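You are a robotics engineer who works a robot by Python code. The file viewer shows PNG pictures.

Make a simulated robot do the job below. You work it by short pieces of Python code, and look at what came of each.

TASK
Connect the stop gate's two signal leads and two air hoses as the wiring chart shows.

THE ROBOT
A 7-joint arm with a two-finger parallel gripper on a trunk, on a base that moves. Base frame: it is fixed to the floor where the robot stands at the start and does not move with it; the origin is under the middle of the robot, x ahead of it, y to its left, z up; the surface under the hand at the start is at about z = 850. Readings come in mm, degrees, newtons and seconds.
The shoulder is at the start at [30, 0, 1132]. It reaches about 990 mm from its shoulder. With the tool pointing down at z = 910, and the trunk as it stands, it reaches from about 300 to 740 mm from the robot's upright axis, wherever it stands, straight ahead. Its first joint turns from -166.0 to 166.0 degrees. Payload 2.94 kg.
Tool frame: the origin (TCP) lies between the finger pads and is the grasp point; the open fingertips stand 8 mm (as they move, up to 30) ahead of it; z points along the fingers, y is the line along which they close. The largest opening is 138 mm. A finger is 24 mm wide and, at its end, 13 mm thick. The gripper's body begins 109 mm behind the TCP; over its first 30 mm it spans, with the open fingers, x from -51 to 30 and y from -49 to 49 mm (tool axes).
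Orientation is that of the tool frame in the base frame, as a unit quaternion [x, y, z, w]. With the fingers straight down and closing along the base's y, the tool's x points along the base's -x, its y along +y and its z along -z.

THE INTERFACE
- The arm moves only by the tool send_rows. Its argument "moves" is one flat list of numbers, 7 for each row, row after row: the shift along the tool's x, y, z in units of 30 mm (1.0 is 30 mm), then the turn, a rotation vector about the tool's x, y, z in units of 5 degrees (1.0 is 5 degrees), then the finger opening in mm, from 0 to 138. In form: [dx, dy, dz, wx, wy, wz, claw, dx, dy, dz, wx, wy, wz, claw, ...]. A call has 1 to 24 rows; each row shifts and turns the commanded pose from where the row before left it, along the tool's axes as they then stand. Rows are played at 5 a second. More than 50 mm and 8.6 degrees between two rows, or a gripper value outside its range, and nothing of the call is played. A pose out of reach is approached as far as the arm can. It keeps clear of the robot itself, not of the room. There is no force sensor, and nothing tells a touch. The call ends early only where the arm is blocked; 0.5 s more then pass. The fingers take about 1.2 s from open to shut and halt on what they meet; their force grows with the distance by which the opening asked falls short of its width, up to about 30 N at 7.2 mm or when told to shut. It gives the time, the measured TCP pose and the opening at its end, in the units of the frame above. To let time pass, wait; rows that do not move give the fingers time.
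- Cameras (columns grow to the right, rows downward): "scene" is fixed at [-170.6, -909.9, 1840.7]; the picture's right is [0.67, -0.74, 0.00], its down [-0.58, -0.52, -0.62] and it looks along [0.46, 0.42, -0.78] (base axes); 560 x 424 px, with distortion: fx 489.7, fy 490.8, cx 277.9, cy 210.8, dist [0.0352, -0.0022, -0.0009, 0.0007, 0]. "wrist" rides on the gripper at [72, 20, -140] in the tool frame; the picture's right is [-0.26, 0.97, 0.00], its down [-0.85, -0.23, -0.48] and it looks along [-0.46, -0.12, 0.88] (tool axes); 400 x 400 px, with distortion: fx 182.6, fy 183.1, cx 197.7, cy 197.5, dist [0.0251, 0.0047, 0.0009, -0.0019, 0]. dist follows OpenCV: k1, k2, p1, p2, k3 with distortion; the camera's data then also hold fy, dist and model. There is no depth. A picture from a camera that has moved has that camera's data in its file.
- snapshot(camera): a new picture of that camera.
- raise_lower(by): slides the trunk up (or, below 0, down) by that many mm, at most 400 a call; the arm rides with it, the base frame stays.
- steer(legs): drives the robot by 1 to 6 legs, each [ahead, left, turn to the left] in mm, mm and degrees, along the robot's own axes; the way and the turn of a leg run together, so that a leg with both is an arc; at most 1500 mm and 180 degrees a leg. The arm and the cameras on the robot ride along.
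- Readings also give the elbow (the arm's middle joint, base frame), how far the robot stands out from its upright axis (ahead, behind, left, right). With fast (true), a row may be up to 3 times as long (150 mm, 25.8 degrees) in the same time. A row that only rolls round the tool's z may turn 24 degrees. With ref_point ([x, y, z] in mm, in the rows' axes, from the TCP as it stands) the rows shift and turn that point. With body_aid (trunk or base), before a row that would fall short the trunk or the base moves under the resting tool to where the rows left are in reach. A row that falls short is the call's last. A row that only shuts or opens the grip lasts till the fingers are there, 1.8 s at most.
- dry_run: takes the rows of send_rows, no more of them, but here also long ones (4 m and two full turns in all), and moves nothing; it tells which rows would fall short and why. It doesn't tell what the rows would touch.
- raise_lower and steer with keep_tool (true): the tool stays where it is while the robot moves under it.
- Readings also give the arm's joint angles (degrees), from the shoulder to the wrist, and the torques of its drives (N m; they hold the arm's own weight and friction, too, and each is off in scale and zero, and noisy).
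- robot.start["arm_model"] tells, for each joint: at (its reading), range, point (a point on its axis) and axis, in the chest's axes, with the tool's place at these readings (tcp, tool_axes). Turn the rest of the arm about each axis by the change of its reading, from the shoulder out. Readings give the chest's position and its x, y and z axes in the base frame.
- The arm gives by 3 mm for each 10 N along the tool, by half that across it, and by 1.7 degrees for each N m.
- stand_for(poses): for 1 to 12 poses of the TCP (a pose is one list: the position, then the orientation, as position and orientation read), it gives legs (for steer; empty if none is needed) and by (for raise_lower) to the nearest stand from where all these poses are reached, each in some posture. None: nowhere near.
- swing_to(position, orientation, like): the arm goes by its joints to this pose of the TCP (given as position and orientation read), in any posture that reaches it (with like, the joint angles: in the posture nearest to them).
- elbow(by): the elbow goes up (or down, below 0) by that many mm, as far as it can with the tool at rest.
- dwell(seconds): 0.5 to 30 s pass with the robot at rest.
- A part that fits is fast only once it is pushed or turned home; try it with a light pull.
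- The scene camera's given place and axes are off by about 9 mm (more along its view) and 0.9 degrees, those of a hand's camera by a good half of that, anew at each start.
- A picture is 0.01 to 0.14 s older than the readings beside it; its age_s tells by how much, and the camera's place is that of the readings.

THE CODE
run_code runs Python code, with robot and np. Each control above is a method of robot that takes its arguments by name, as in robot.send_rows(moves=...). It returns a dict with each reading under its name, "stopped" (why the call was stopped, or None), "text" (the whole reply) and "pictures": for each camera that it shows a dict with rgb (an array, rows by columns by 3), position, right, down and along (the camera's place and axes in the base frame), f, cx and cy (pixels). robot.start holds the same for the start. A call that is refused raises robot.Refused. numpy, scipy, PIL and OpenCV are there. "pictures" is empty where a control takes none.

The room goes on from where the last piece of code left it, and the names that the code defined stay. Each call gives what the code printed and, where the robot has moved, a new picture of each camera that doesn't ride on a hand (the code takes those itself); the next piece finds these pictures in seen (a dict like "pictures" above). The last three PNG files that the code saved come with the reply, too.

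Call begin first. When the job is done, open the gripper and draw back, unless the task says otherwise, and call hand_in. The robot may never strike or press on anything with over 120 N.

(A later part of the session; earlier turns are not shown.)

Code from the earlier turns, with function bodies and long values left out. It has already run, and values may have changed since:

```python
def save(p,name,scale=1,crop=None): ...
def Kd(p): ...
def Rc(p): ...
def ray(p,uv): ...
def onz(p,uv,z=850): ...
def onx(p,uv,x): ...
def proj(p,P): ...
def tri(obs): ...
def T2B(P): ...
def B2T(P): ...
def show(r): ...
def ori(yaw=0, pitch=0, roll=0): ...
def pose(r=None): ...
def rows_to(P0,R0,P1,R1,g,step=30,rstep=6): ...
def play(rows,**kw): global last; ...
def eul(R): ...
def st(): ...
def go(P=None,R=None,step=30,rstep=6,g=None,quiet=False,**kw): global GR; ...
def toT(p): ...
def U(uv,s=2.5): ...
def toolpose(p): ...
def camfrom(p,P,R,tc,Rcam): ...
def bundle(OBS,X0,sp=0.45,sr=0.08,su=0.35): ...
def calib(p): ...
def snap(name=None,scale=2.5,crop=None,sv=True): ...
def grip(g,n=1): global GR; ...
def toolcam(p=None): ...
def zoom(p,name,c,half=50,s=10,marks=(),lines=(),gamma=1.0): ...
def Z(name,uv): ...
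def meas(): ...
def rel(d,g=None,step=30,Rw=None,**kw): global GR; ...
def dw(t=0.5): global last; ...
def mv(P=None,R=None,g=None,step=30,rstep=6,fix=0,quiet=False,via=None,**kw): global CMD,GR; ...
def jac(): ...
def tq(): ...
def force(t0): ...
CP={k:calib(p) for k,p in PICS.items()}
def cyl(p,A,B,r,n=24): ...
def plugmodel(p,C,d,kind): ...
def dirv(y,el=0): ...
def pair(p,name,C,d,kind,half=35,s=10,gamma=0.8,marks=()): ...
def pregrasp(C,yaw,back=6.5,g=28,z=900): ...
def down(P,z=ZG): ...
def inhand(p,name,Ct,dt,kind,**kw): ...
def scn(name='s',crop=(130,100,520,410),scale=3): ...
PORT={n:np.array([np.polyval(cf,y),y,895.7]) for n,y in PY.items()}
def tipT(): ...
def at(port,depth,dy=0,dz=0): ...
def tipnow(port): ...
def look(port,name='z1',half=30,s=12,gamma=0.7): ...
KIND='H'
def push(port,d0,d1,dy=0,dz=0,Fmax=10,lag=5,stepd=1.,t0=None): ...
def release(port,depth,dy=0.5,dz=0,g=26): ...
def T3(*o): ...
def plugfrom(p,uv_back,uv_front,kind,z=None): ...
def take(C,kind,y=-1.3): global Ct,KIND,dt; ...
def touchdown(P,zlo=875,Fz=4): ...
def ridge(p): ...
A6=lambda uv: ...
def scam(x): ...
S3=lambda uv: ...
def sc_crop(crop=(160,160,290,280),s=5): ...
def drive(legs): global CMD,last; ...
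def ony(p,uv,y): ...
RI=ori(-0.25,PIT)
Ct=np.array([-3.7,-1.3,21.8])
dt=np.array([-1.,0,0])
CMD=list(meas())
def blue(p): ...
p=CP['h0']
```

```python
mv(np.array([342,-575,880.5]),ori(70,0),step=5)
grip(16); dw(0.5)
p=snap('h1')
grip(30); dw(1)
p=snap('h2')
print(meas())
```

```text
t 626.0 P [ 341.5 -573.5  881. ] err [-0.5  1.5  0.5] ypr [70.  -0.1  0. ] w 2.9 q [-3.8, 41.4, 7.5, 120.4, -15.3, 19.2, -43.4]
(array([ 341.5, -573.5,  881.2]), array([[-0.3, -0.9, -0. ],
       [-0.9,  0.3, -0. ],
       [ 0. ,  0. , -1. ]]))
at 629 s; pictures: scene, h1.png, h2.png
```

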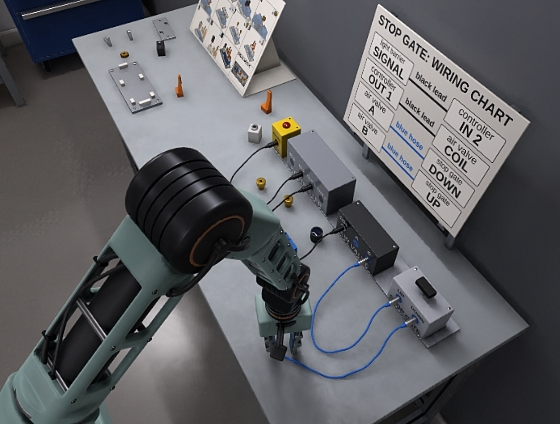

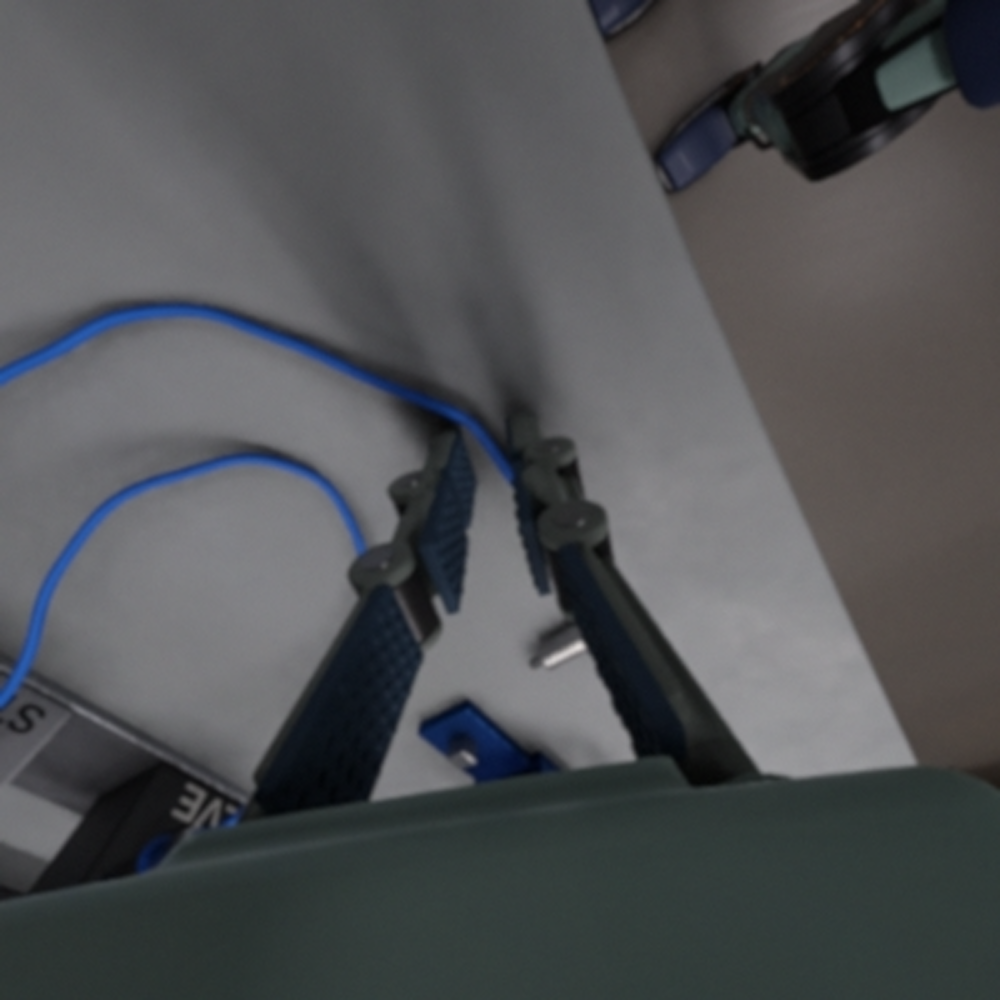

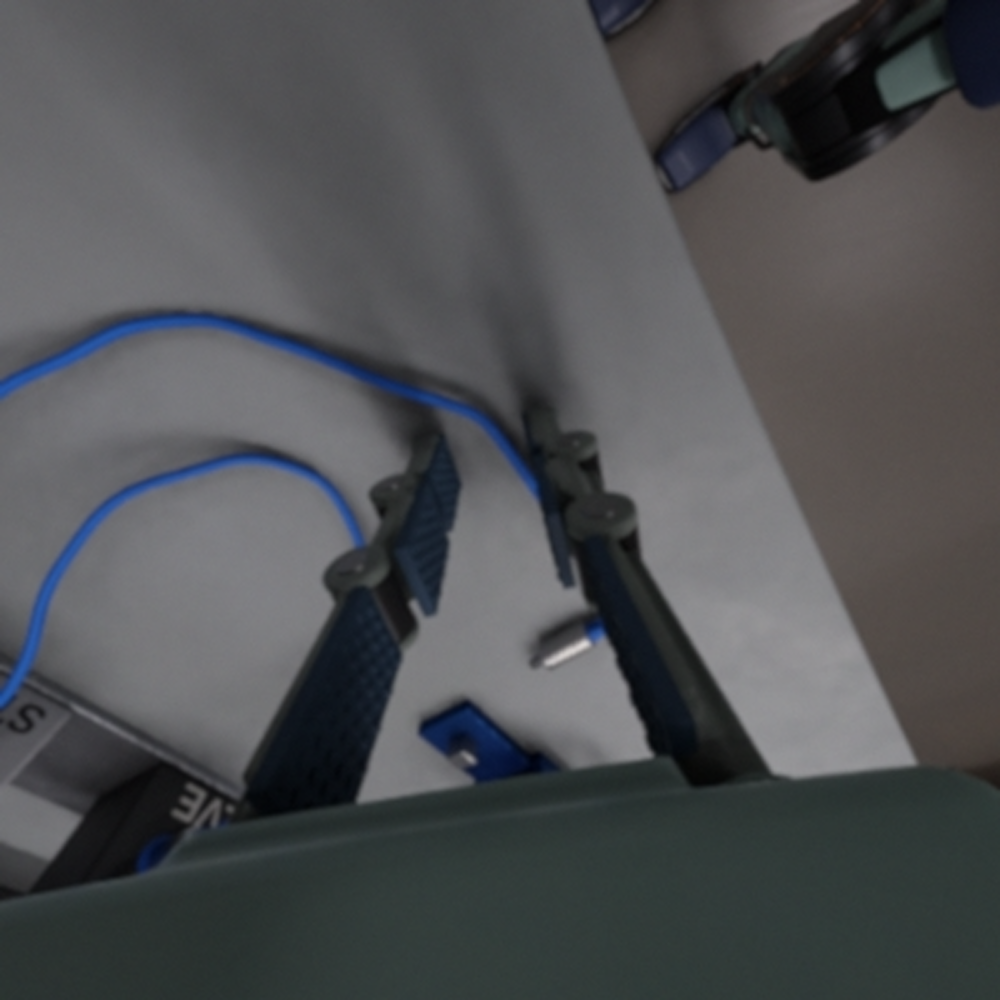

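```python
grip(45); dw(1)
p=snap('h1')
grip(62); dw(1)
p=snap('h2')
for uv in [(535,662),(590,632)]:
    print(uv,onz(p,U(uv),857))
```

```text
(535, 662) [ 389.7 -468.1  857. ]
(590, 632) [ 356.8 -470.4  857. ]
at 632 s; pictures: scene, h1.png, h2.png
```

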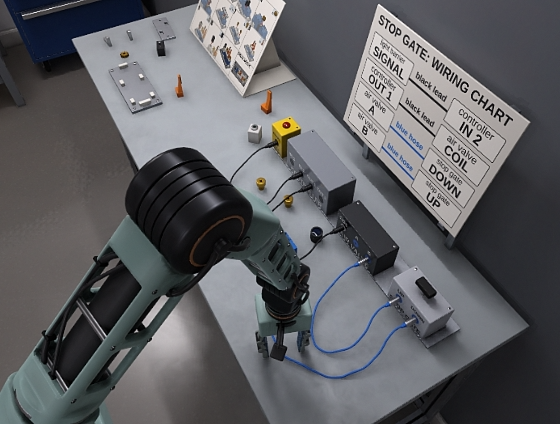

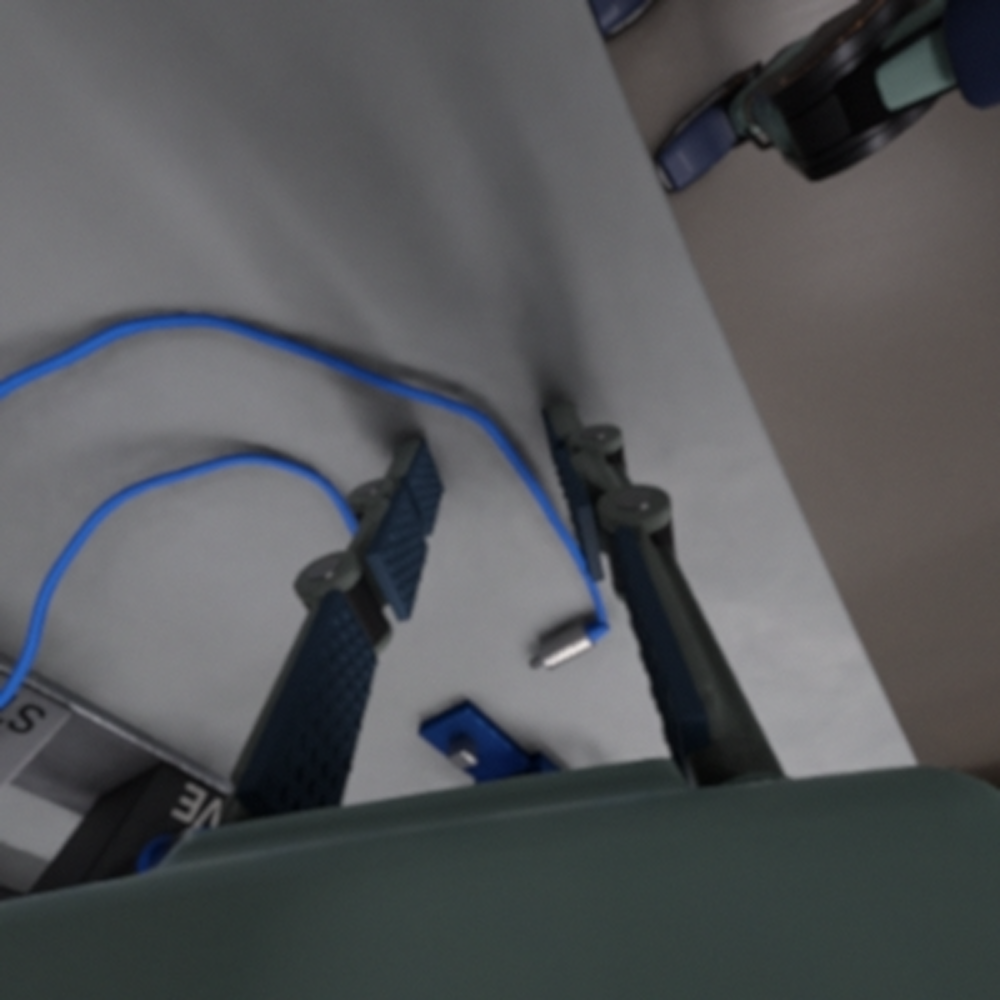

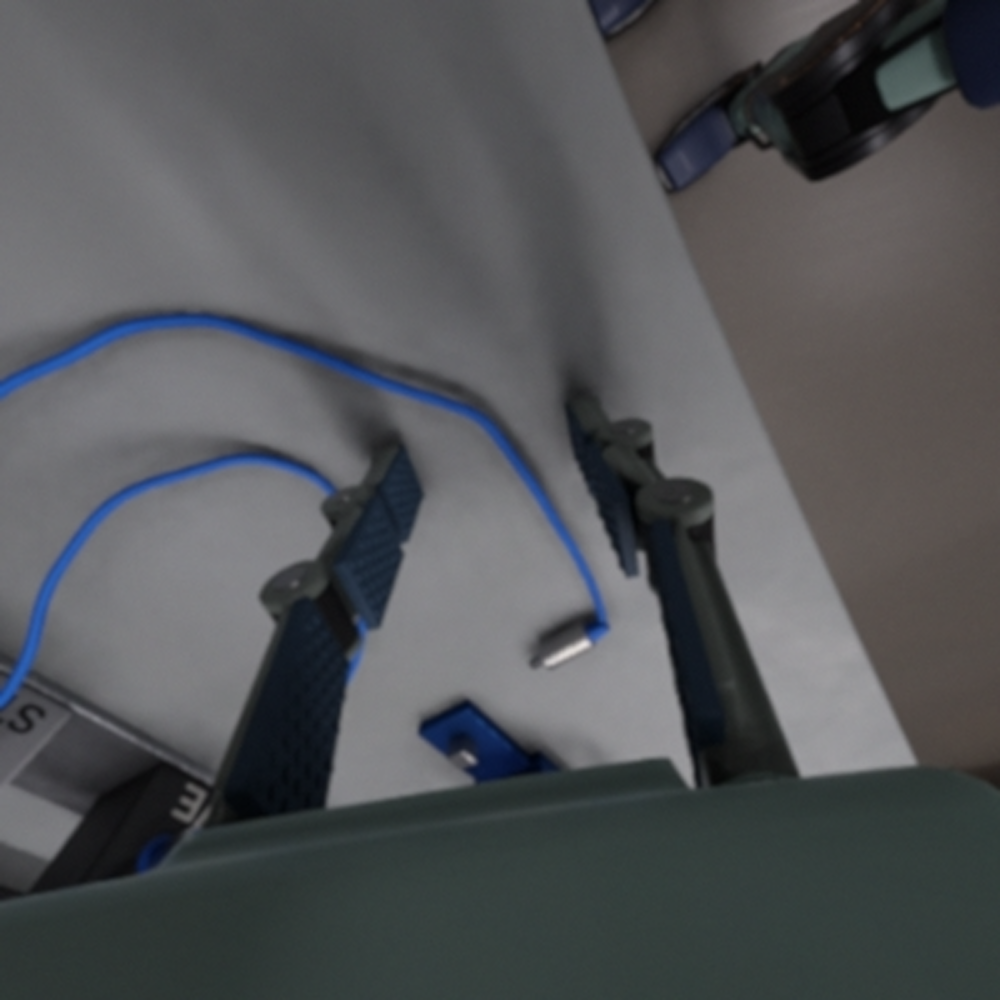

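```python
p=CP['h2']
for uv in [(605,622),(595,590),(570,540),(520,470),(475,415)]:
    print(uv,onz(p,U(uv),853))
mv(np.array([342,-575,925.]),ori(70,0),step=15)
mv(np.array([365,-470,925.]),ori(4,0),g=30,fix=1)
p=snap('h3')
```

```text
(605, 622) [ 348.9 -468.   853. ]
(595, 590) [ 343.1 -488.5  853. ]
(570, 540) [ 338.3 -519.5  853. ]
(520, 470) [ 337.5 -560.5  853. ]
(475, 415) [ 338.7 -589.4  853. ]
t 633.0 P [ 342.2 -574.2  925.8] err [0.2 0.8 0.8] ypr [70.1 -0.1 -0.1] w 61.8 q [-1.7, 34.7, 10.1, 121.6, -13.9, 24.6, -44.6]
t 636.4 P [ 366.8 -471.5  923.9] err [ 1.8 -1.5 -1.1] ypr [ 4.1  0.1 -0. ] w 29.6 q [-28.0, 39.8, -7.1, 110.3, 9.0, 30.3, 13.3]
at 636 s; pictures: scene, h3.png
```

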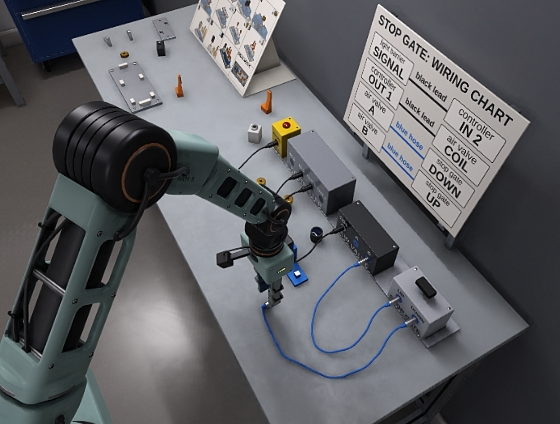

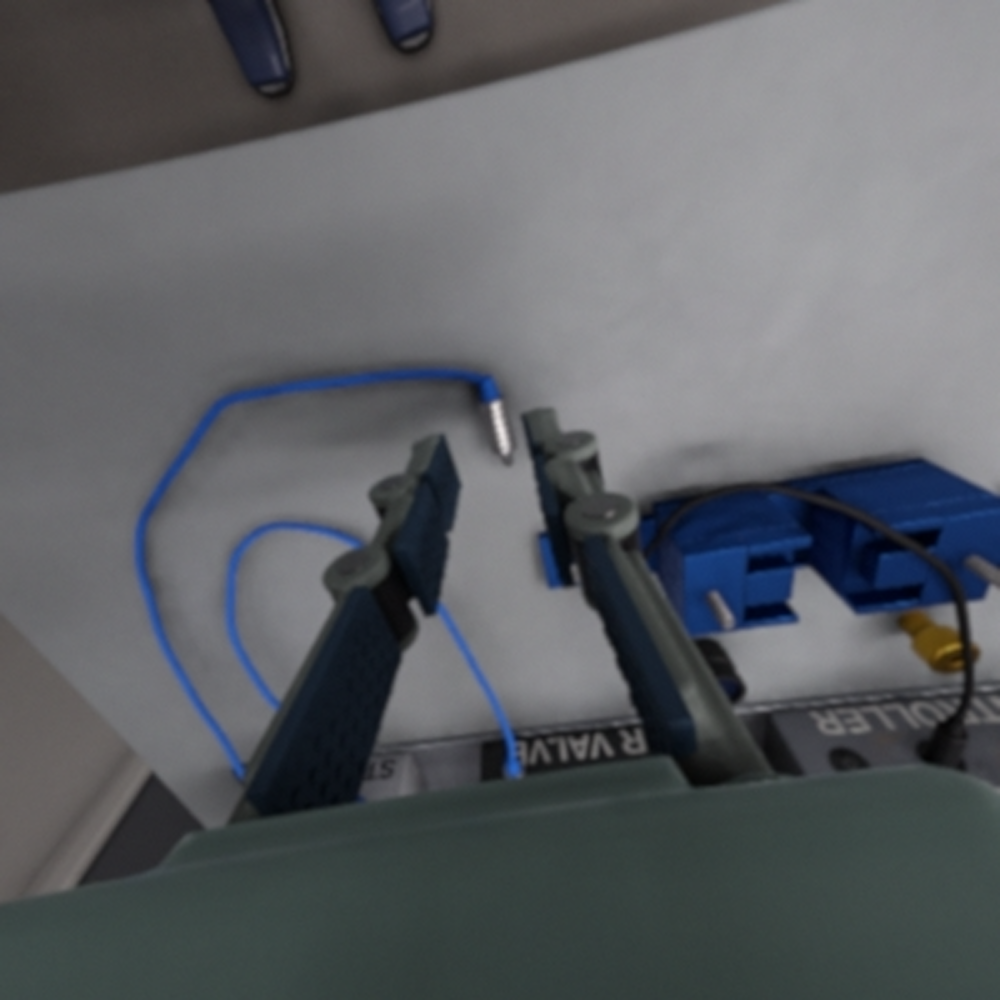

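```python
p=CP['h3']
zoom(p,'z1',U((498,422)),25,18,gamma=0.9)
C,yaw=plugfrom(p,U((492,400)),U((506,456)),'H'); print(C,yaw)
pair(p,'z2',C,dirv(yaw),'H')
```

```text
z1 origin 174 144 s 18
back [ 358.8 -470.7  857. ] front [ 387.6 -469.4  857. ] len 28.8 yaw 2.6 C [ 371.5 -470.2  857. ]
[ 371.5 -470.2  857. ] 2.559825912632073
z2 origin 164 135 s 10
at 636 s; pictures: z1.png, z2.png
```

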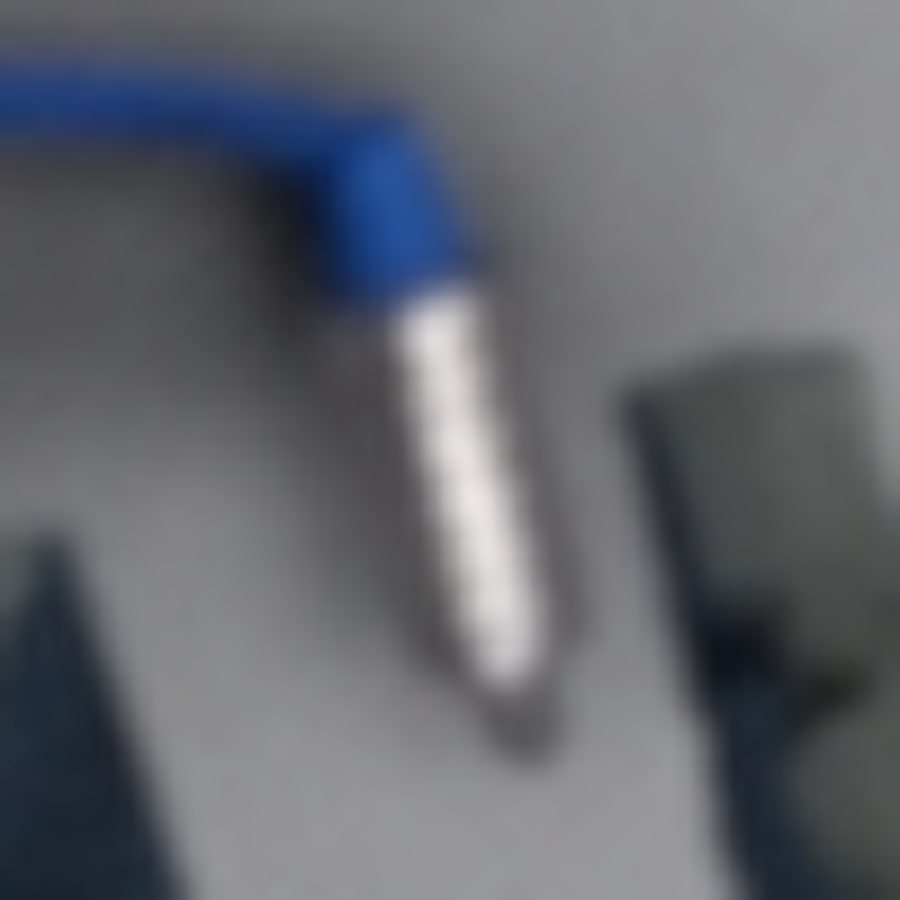

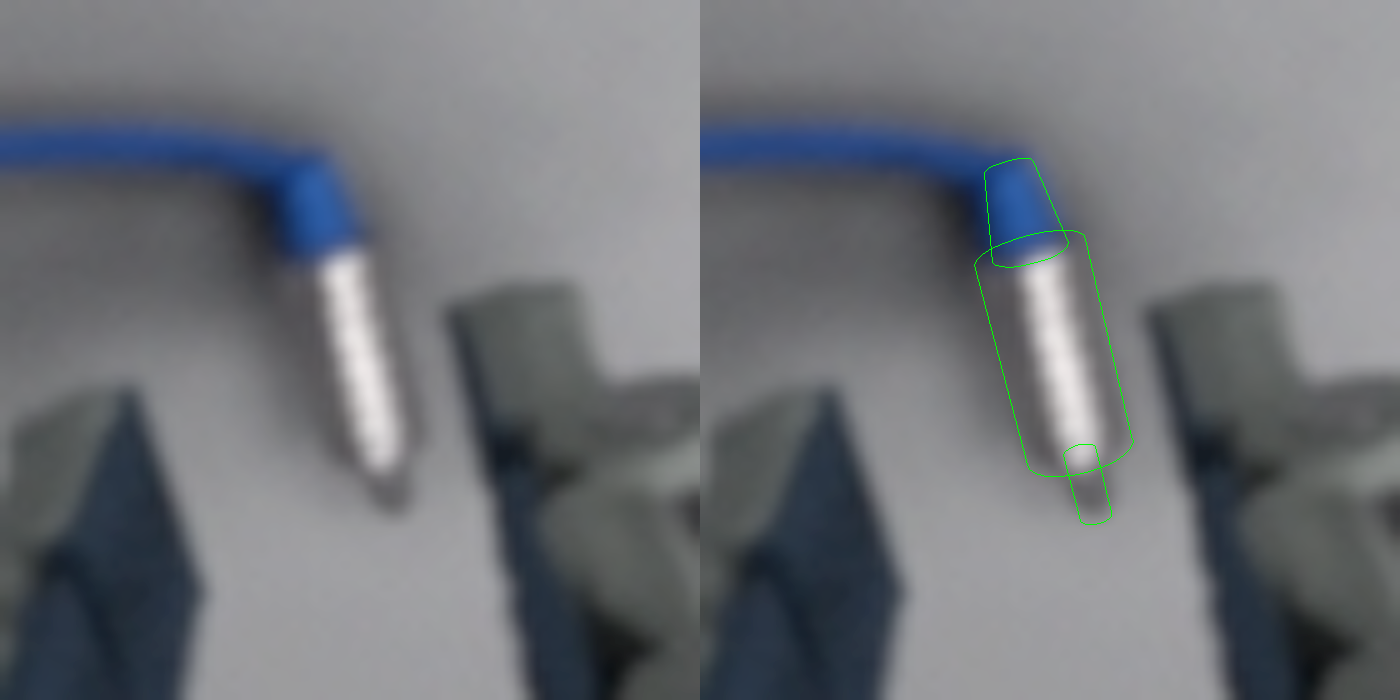

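```python
C=np.array([370.7,-470.8,857.]); yaw=3.5
P=pregrasp(C,yaw,back=4,g=24,z=895); print(P)
p=snap('h4')
pair(p,'z2',C,dirv(yaw),'H')
```

```text
t 638.3 P [ 367.4 -470.7  896.5] err [0.7 0.3 1.5] ypr [ 3.5  0.1 -0. ] w 23.6 q [-27.4, 43.5, -6.4, 109.5, 9.7, 27.4, 13.3]
[ 366.7 -471.   895. ]
z2 origin 163 143 s 10
at 638 s; pictures: scene, h4.png, z2.png
```

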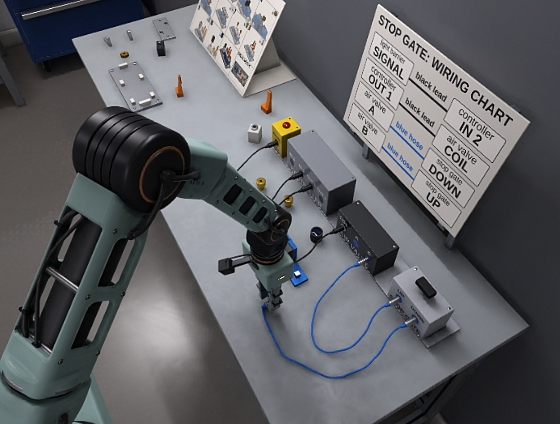

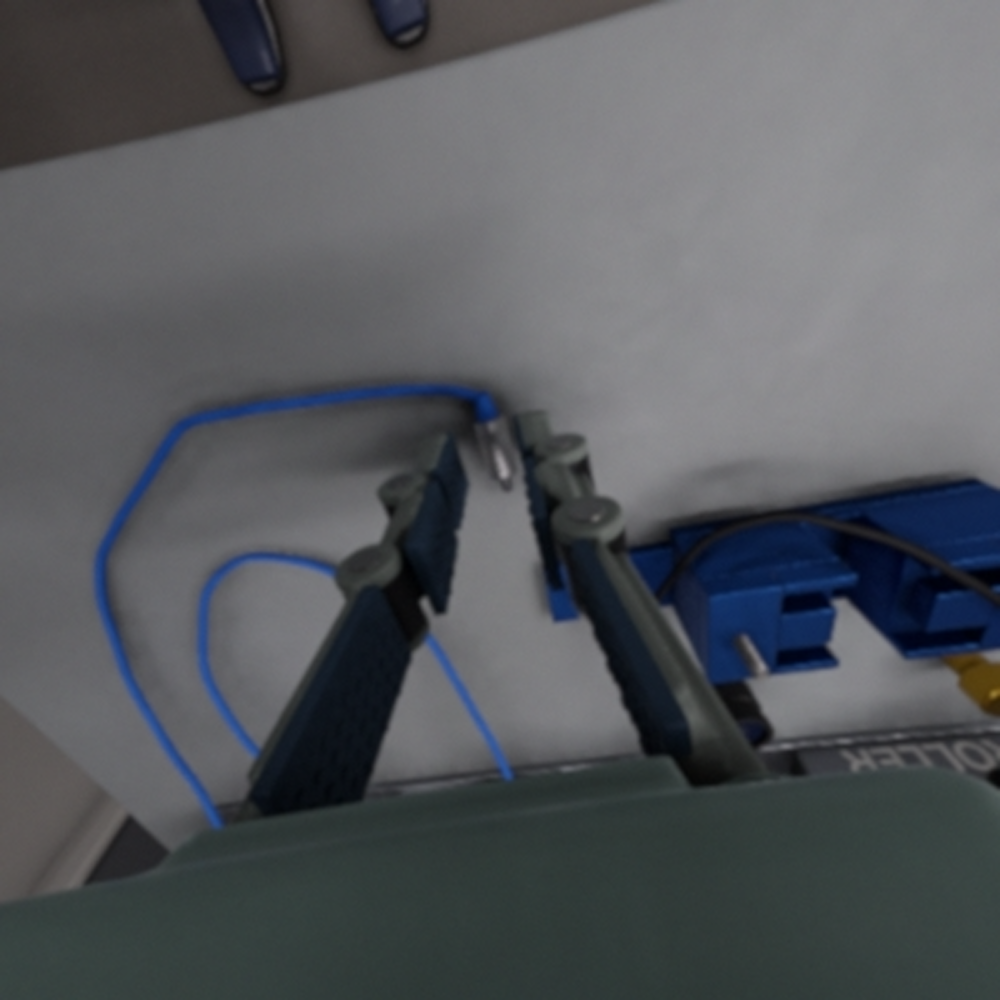

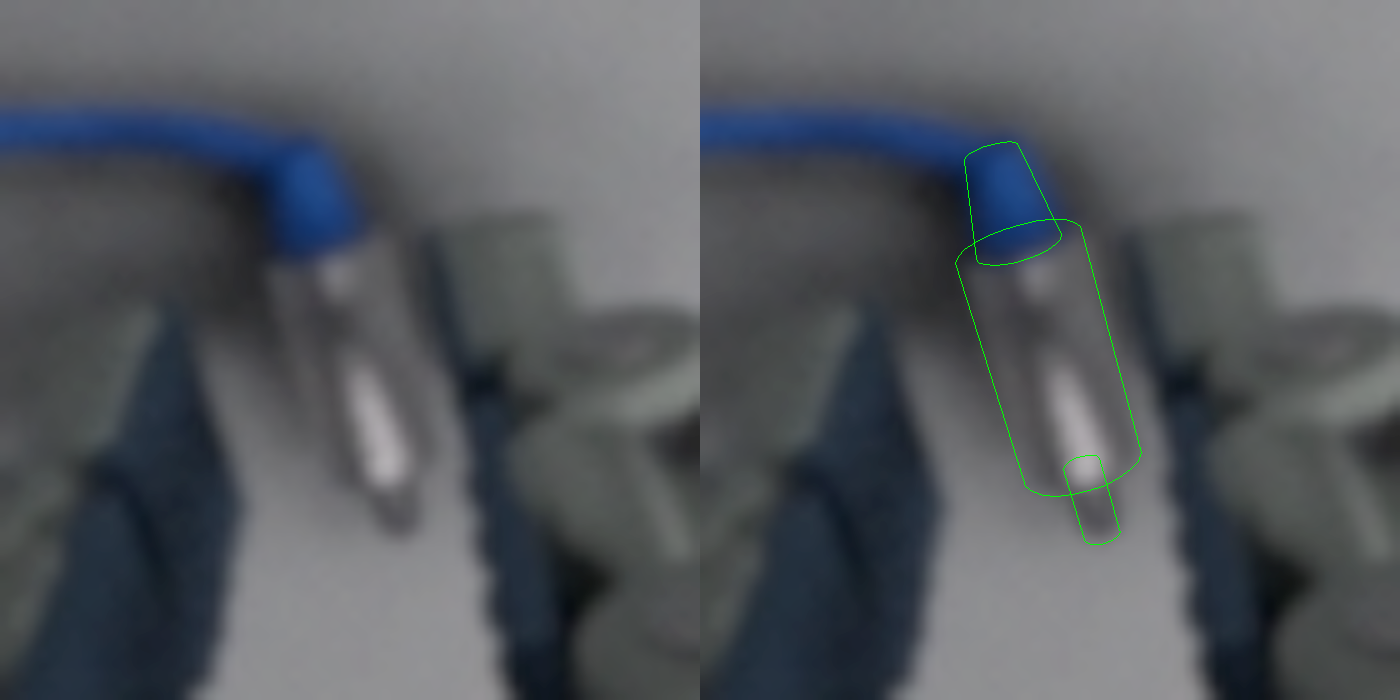

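```python
C=np.array([370.4,-470.3,857.])
P=P+np.array([-0.3,0.4,0])
touchdown(P)
mv(CMD[0]+[0,0,0.7])
grip(9)
take(C,'H')
print(Ct,dt,KIND)
```

```text
881.0 [ 368.6 -469.7  881.9] [ 0.2 -0.2 -0.6]
880.0 [ 366.8 -469.4  880.9] [ 0.1 -0.2 -0.5]
879.0 [ 366.9 -470.1  880. ] [-0.3 -0.3  0. ]
878.0 [ 366.  -469.6  879.5] [ 0.3 -0.3 -1.5]
877.0 [ 366.  -469.6  879.5] [-0.7 -0.4  3.4]
876.0 [ 366.1 -469.5  879.5] [-1.5 -1.5  4.7]
t 643.2 P [ 366.2 -469.3  879.5] err [-0.3  1.3  2.8] ypr [ 3.6  0.  -0. ] w 23.6 q [-27.3, 46.0, -6.0, 108.9, 9.9, 25.7, 13.2]
w 13.0 Ct [-3.6 -1.3 22.4] dt [-1.0, 0.0, 0.004] [ 366.7 -469.6  879.3]
t 646.5 P [ 367.3 -470.9  902.7] err [ 0.9 -0.3  1. ] ypr [ 3.7  0.2 -0.2] w 13.0 q [-27.9, 42.6, -6.8, 109.9, 9.3, 27.9, 13.6]
z2 origin 167 156 s 12
[-3.6 -1.3 22.4] [-1.  0.  0.] H
at 646 s; pictures: scene, z2.png
```

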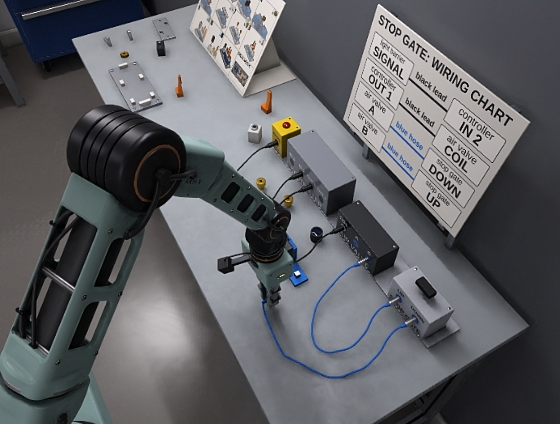

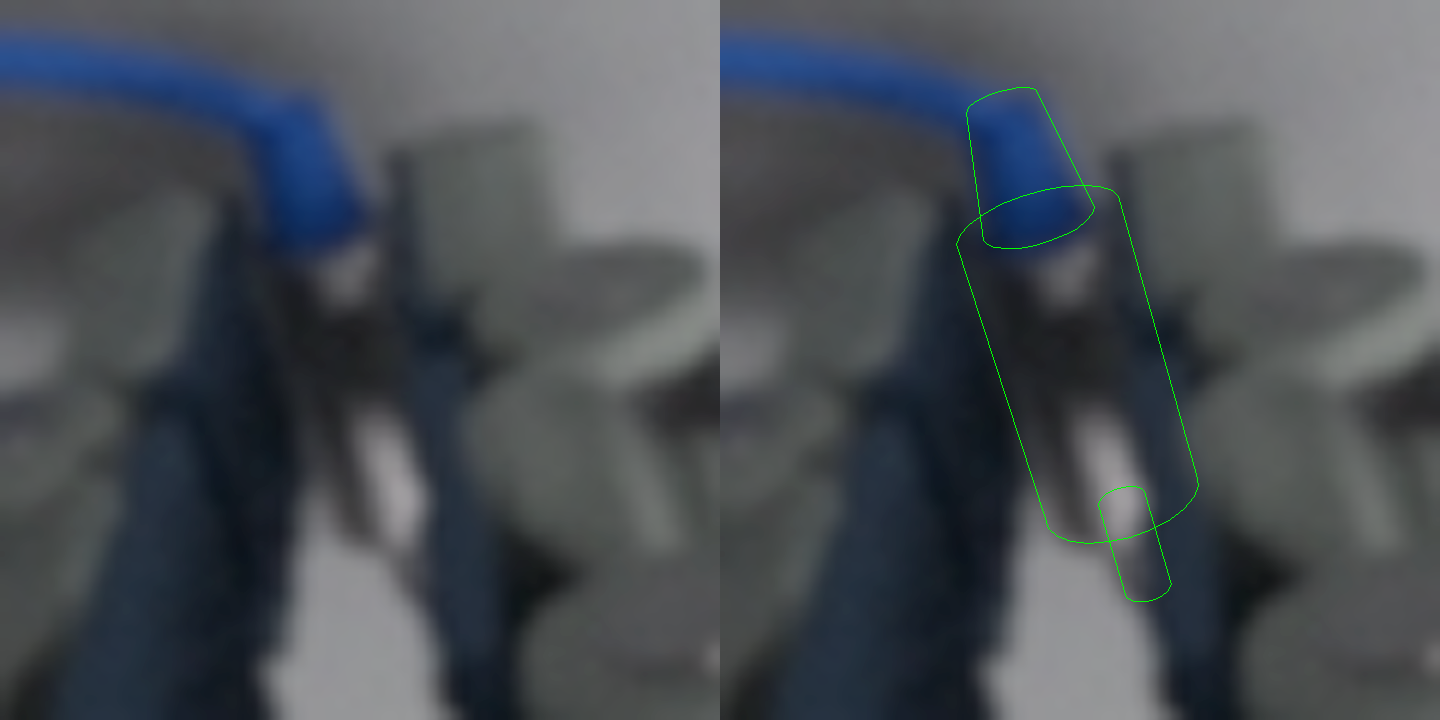

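```python
Ct=np.array([-4.2,-1.3,22.2])
print(at('A',-25),PORT['A'])
mv(np.array([400,-475,950.]),RI,step=20)
mv(np.array([500,-465,950.]),RI,step=20)
p=snap('h5')
inhand(p,'z2',Ct,dt,'H')
```

```text
[ 553.8 -451.2  918. ] [ 604.7 -452.6  895.7]
t 647.6 P [ 401.7 -476.3  950.4] err [ 1.7 -1.3  0.4] ypr [-0.4  0.3 -0.1] w 13.0 q [-27.0, 39.7, -8.9, 104.1, 9.2, 36.8, 15.9]
t 649.2 P [ 503.1 -465.4  951.8] err [ 3.1 -0.4  1.8] ypr [-0.4  0.3 -0.1] w 13.0 q [-22.7, 51.4, -8.7, 79.6, 8.7, 49.5, 14.6]
z2 origin 162 152 s 10
at 649 s; pictures: scene, h5.png, z2.png
```

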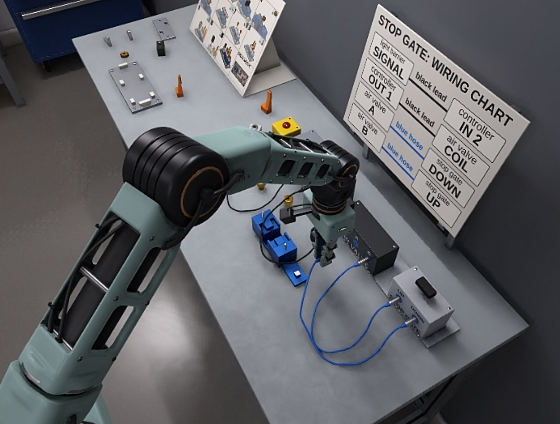

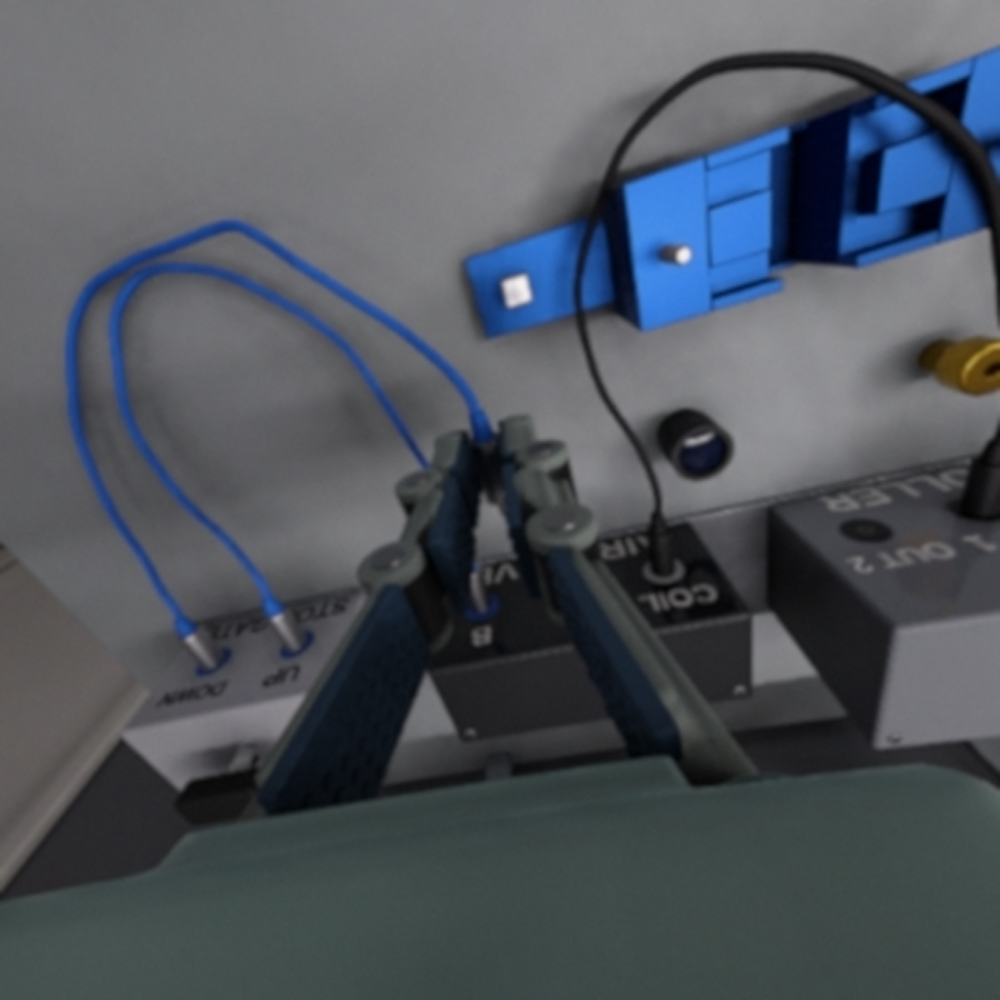

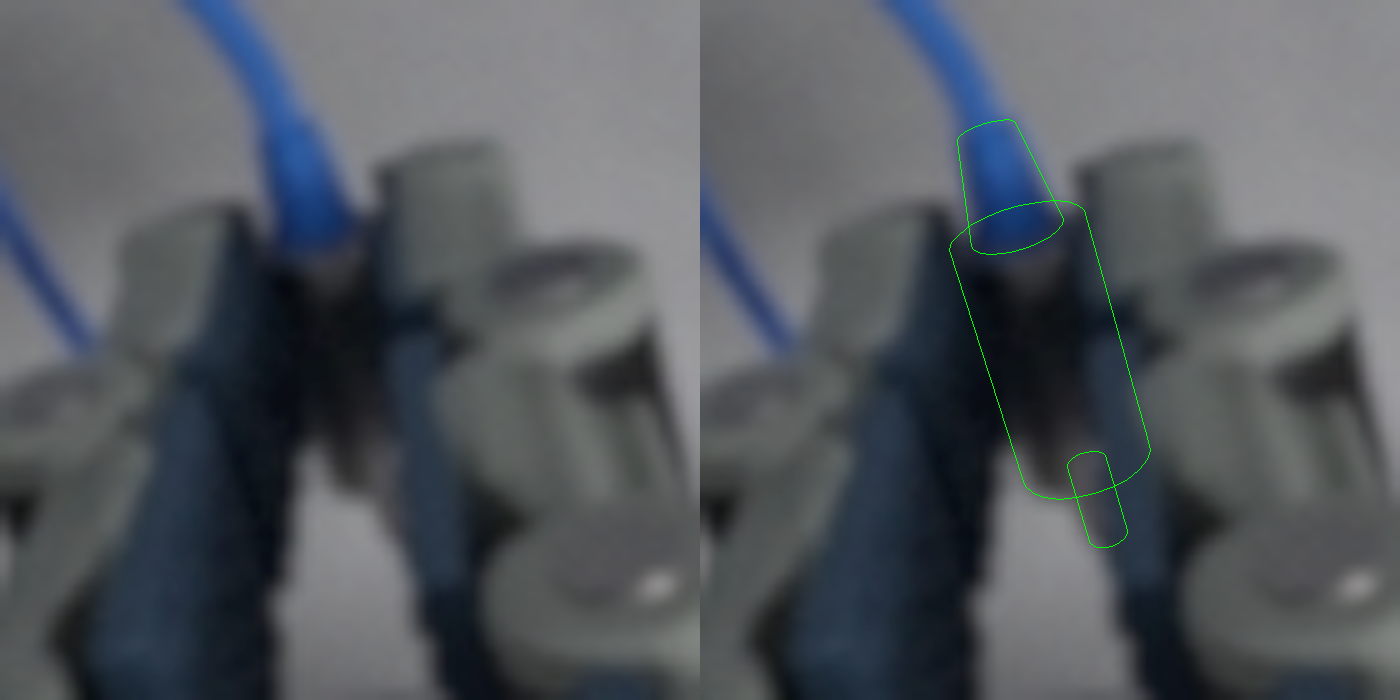

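```python
p=CP['h5']
zoom(p,'z3',U((570,590)),55,9,marks=[PORT[k] for k in ('A','B','COIL')],gamma=0.7)
mv(at('A',-25),RI,via=[(np.array([540,-455,935.]),RI)],step=15,fix=1)
look('A')
p=snap('h6')
```

```text
z3 origin 173 181 s 9
t 651.2 P [ 553.7 -451.9  917.6] err [-0.1 -0.7 -0.4] ypr [-0.4 -0.2  0.2] w 13.0 q [-20.8, 62.9, -8.1, 62.1, 9.0, 55.6, 15.0]
z1 origin 169 164 s 12
tip-port [-25.1  -0.7  -0.5]
at 651 s; pictures: scene, z3.png, z1.png, h6.png
```

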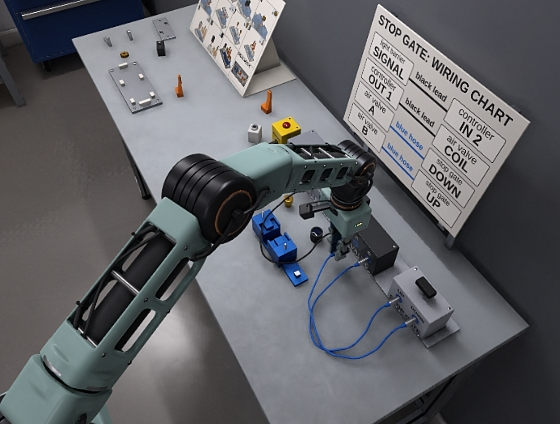

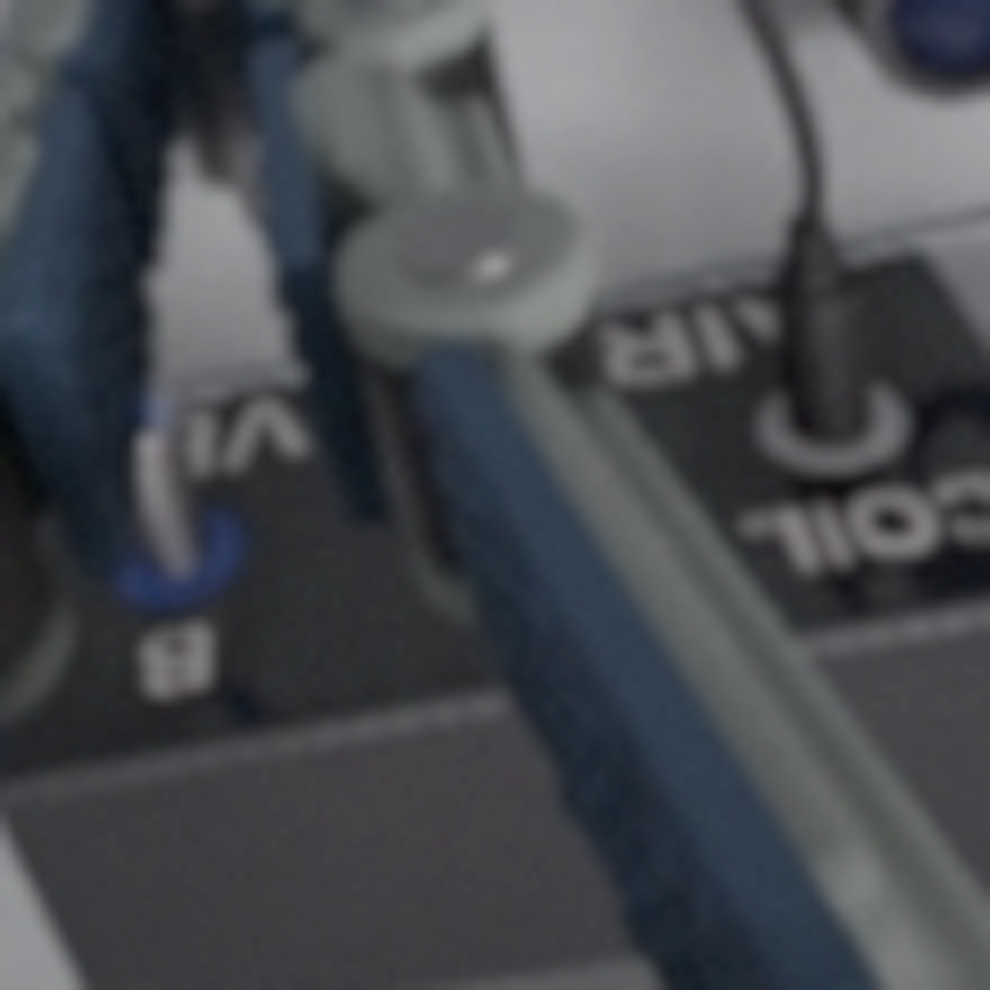

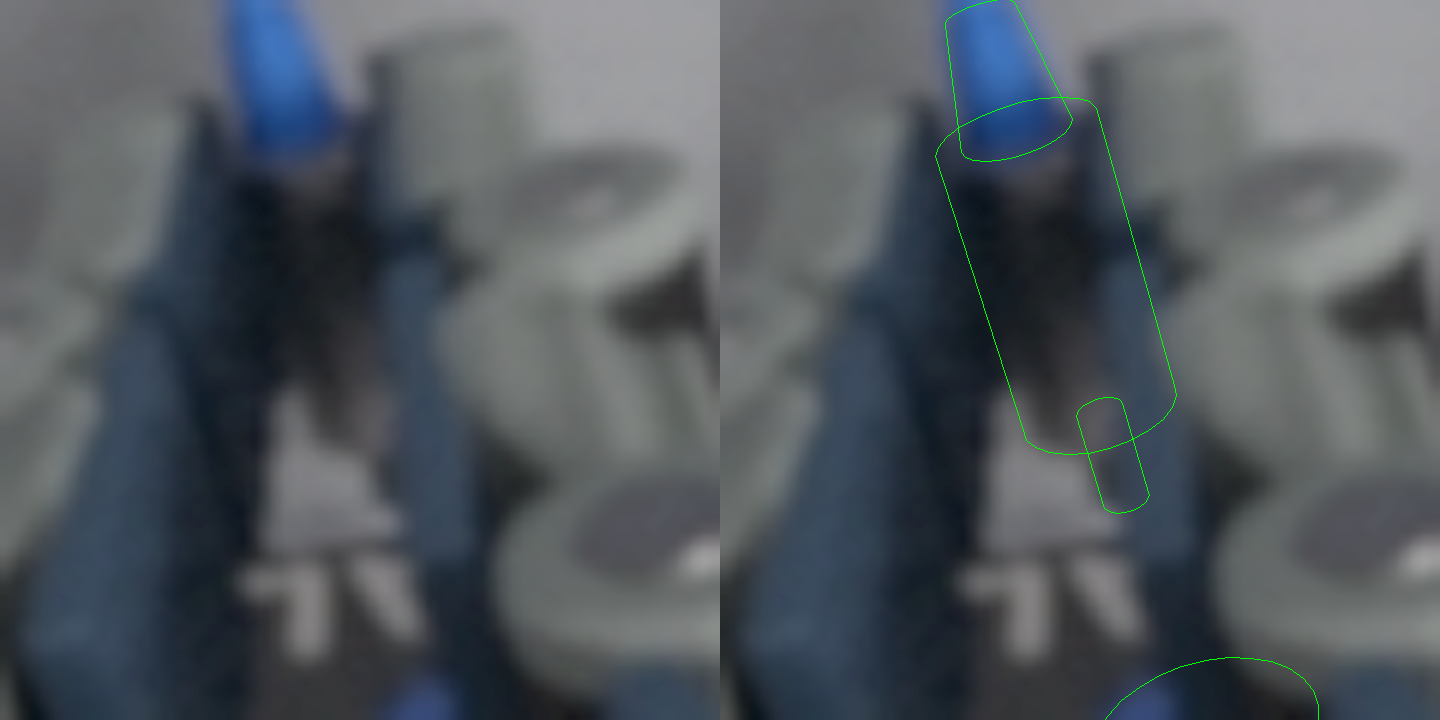

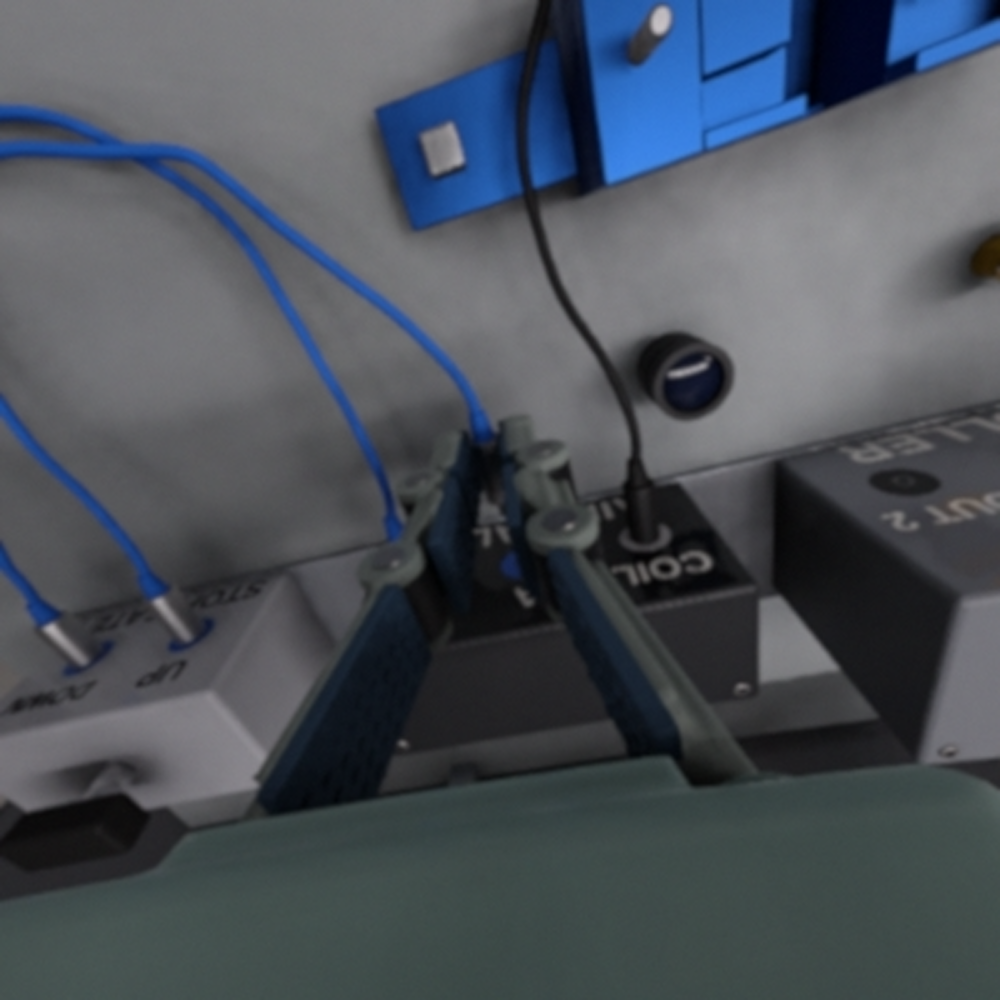

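```python
p=CP['h5']
print(proj(p,PORT['COIL']),Z('z3',(832,425)),proj(p,PORT['B']),Z('z3',(183,560)))
mv(at('A',-5,0,-0.3),RI,step=6,fix=2)
look('A')
```

```text
[[264.9 227.2]] [265.  227.8] [[192.5 241.9]] [192.9 242.8]
t 652.4 P [ 573.5 -451.2  918.1] err [-0.3 -0.   0.4] ypr [-0.3 -0.2  0.1] w 13.0 q [-19.8, 66.5, -8.1, 54.4, 8.8, 59.7, 15.1]
z1 origin 169 164 s 12
tip-port [-5.4 -0.  -0. ]
at 652 s; pictures: scene, z1.png
```

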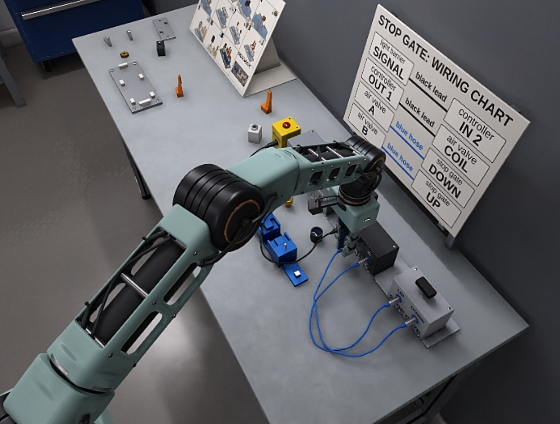

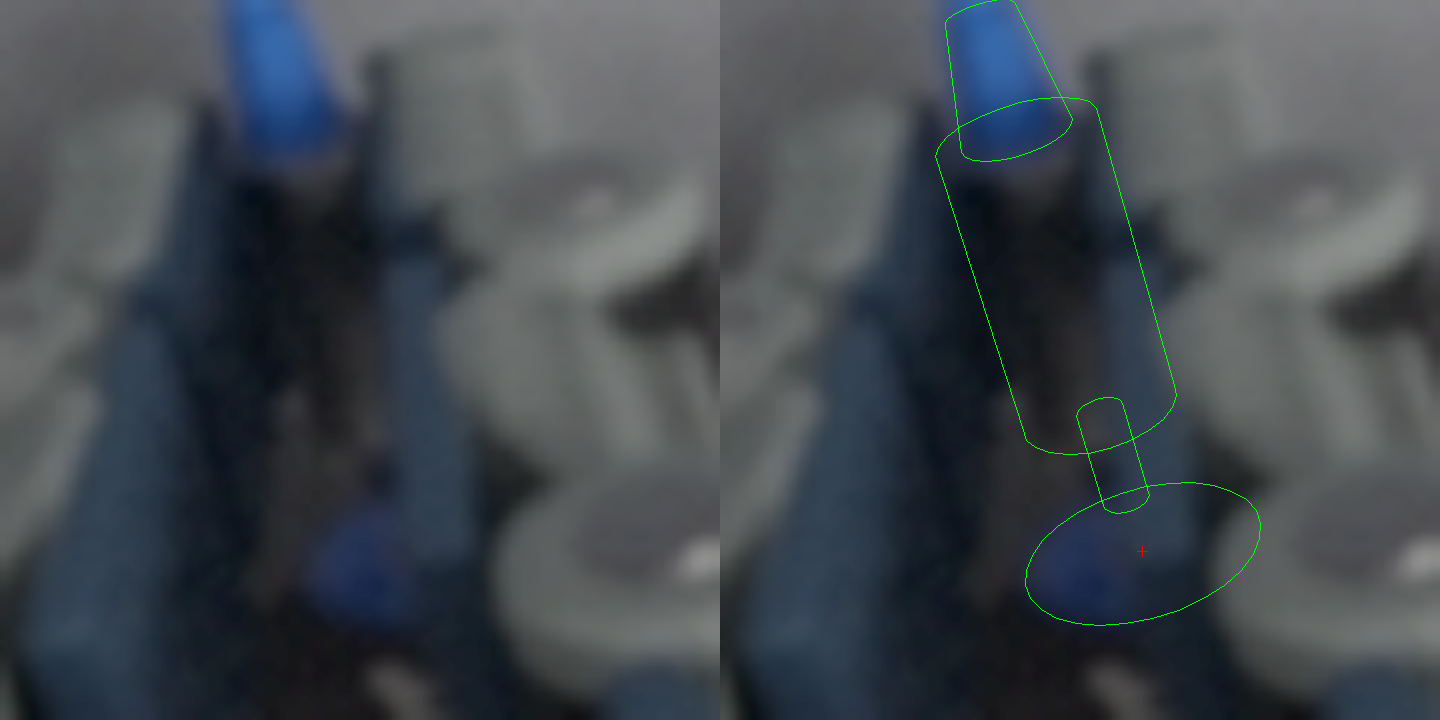

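```python
t0=push('A',-2,20,dy=0.2,dz=-0.4,Fmax=16,lag=9)
look('A')
```

```text
-2.0 tip [-3.  -0.1 -0.2] F [ 0.4 -0.2  1. ] ypr [-0.3 -0.3  0.2] w 13.0
-1.0 tip [-2.4  0.5  1.3] F [0.4 0.  0.7] ypr [-0.3 -0.1  0.1] w 13.0
0.0 tip [-0.4  0.8  0.5] F [-0.2 -0.  -0.2] ypr [-0.3 -0.3  0.2] w 13.0
1.0 tip [-0.4  0.7  0.4] F [-0.   0.1  0. ] ypr [-0.3 -0.3  0.2] w 13.0
2.0 tip [-0.4  0.7  0.4] F [ 0.1  0.1 -0.5] ypr [-0.3 -0.3  0.2] w 13.0
3.0 tip [ 0.4  0.1 -0.4] F [-2.2  0.3  1.2] ypr [-0.2 -0.2  0.1] w 13.0
4.0 tip [2.  0.1 0.1] F [-2.7  1.2  0.9] ypr [-0.2 -0.3  0.2] w 13.0
5.0 tip [2.4 0.1 0. ] F [-3.2  1.3  1.8] ypr [-0.2 -0.3  0.2] w 13.0
6.0 tip [2.5 0.1 0.1] F [-3.8  1.4  0.6] ypr [-0.2 -0.3  0.2] w 13.0
7.0 tip [ 2.9  0.2 -0.2] F [-5.1  2.   1.1] ypr [-0.3 -0.4  0.2] w 13.0
8.0 tip [ 3.3 -0.3 -0.3] F [-6.5  1.3  1.9] ypr [-0.3 -0.4  0.2] w 13.0
9.0 tip [4.  0.2 0.1] F [-8.7  1.   1.9] ypr [-0.2 -0.5  0. ] w 13.0
10.0 tip [4.3 0.2 0.1] F [-10.    1.2   2.8] ypr [-0.2 -0.6 -0.1] w 13.0
11.0 tip [5.5 0.3 0.2] F [-10.9   0.6   2.9] ypr [-0.2 -0.8 -0. ] w 13.0
12.0 tip [5.6 0.3 0.2] F [-11.1   0.3   3.1] ypr [-0.2 -0.8 -0. ] w 13.0
13.0 tip [ 6.8 -0.1 -0.5] F [-9.6  0.7  3.2] ypr [-0.2 -0.7 -0. ] w 13.0
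14.0 tip [ 9.  -0.2 -0.9] F [-10.1   0.7   2. ] ypr [-0.2 -0.8 -0. ] w 13.0
15.0 tip [ 8.9 -0.1 -0.9] F [-11.3   0.    1.1] ypr [-0.2 -0.8 -0. ] w 13.0
16.0 tip [ 9.6  0.  -0.1] F [-14.   -0.7   1.1] ypr [-0.1 -1.  -0.2] w 13.0
17.0 tip [ 9.6 -0.  -0.1] F [-14.1  -1.    1.9] ypr [-0.3 -1.  -0.1] w 13.0
18.0 tip [ 9.6 -0.  -0.1] F [-14.3  -0.9   1.7] ypr [-0.3 -1.  -0.1] w 13.0
19.0 tip [ 9.8 -0.5 -0.6] F [-16.8  -1.6   2.3] ypr [-0.2 -1.1 -0.2] w 13.0
z1 origin 169 164 s 12
tip-port [ 9.8 -0.5 -0.6]
at 662 s; pictures: scene, z1.png
```

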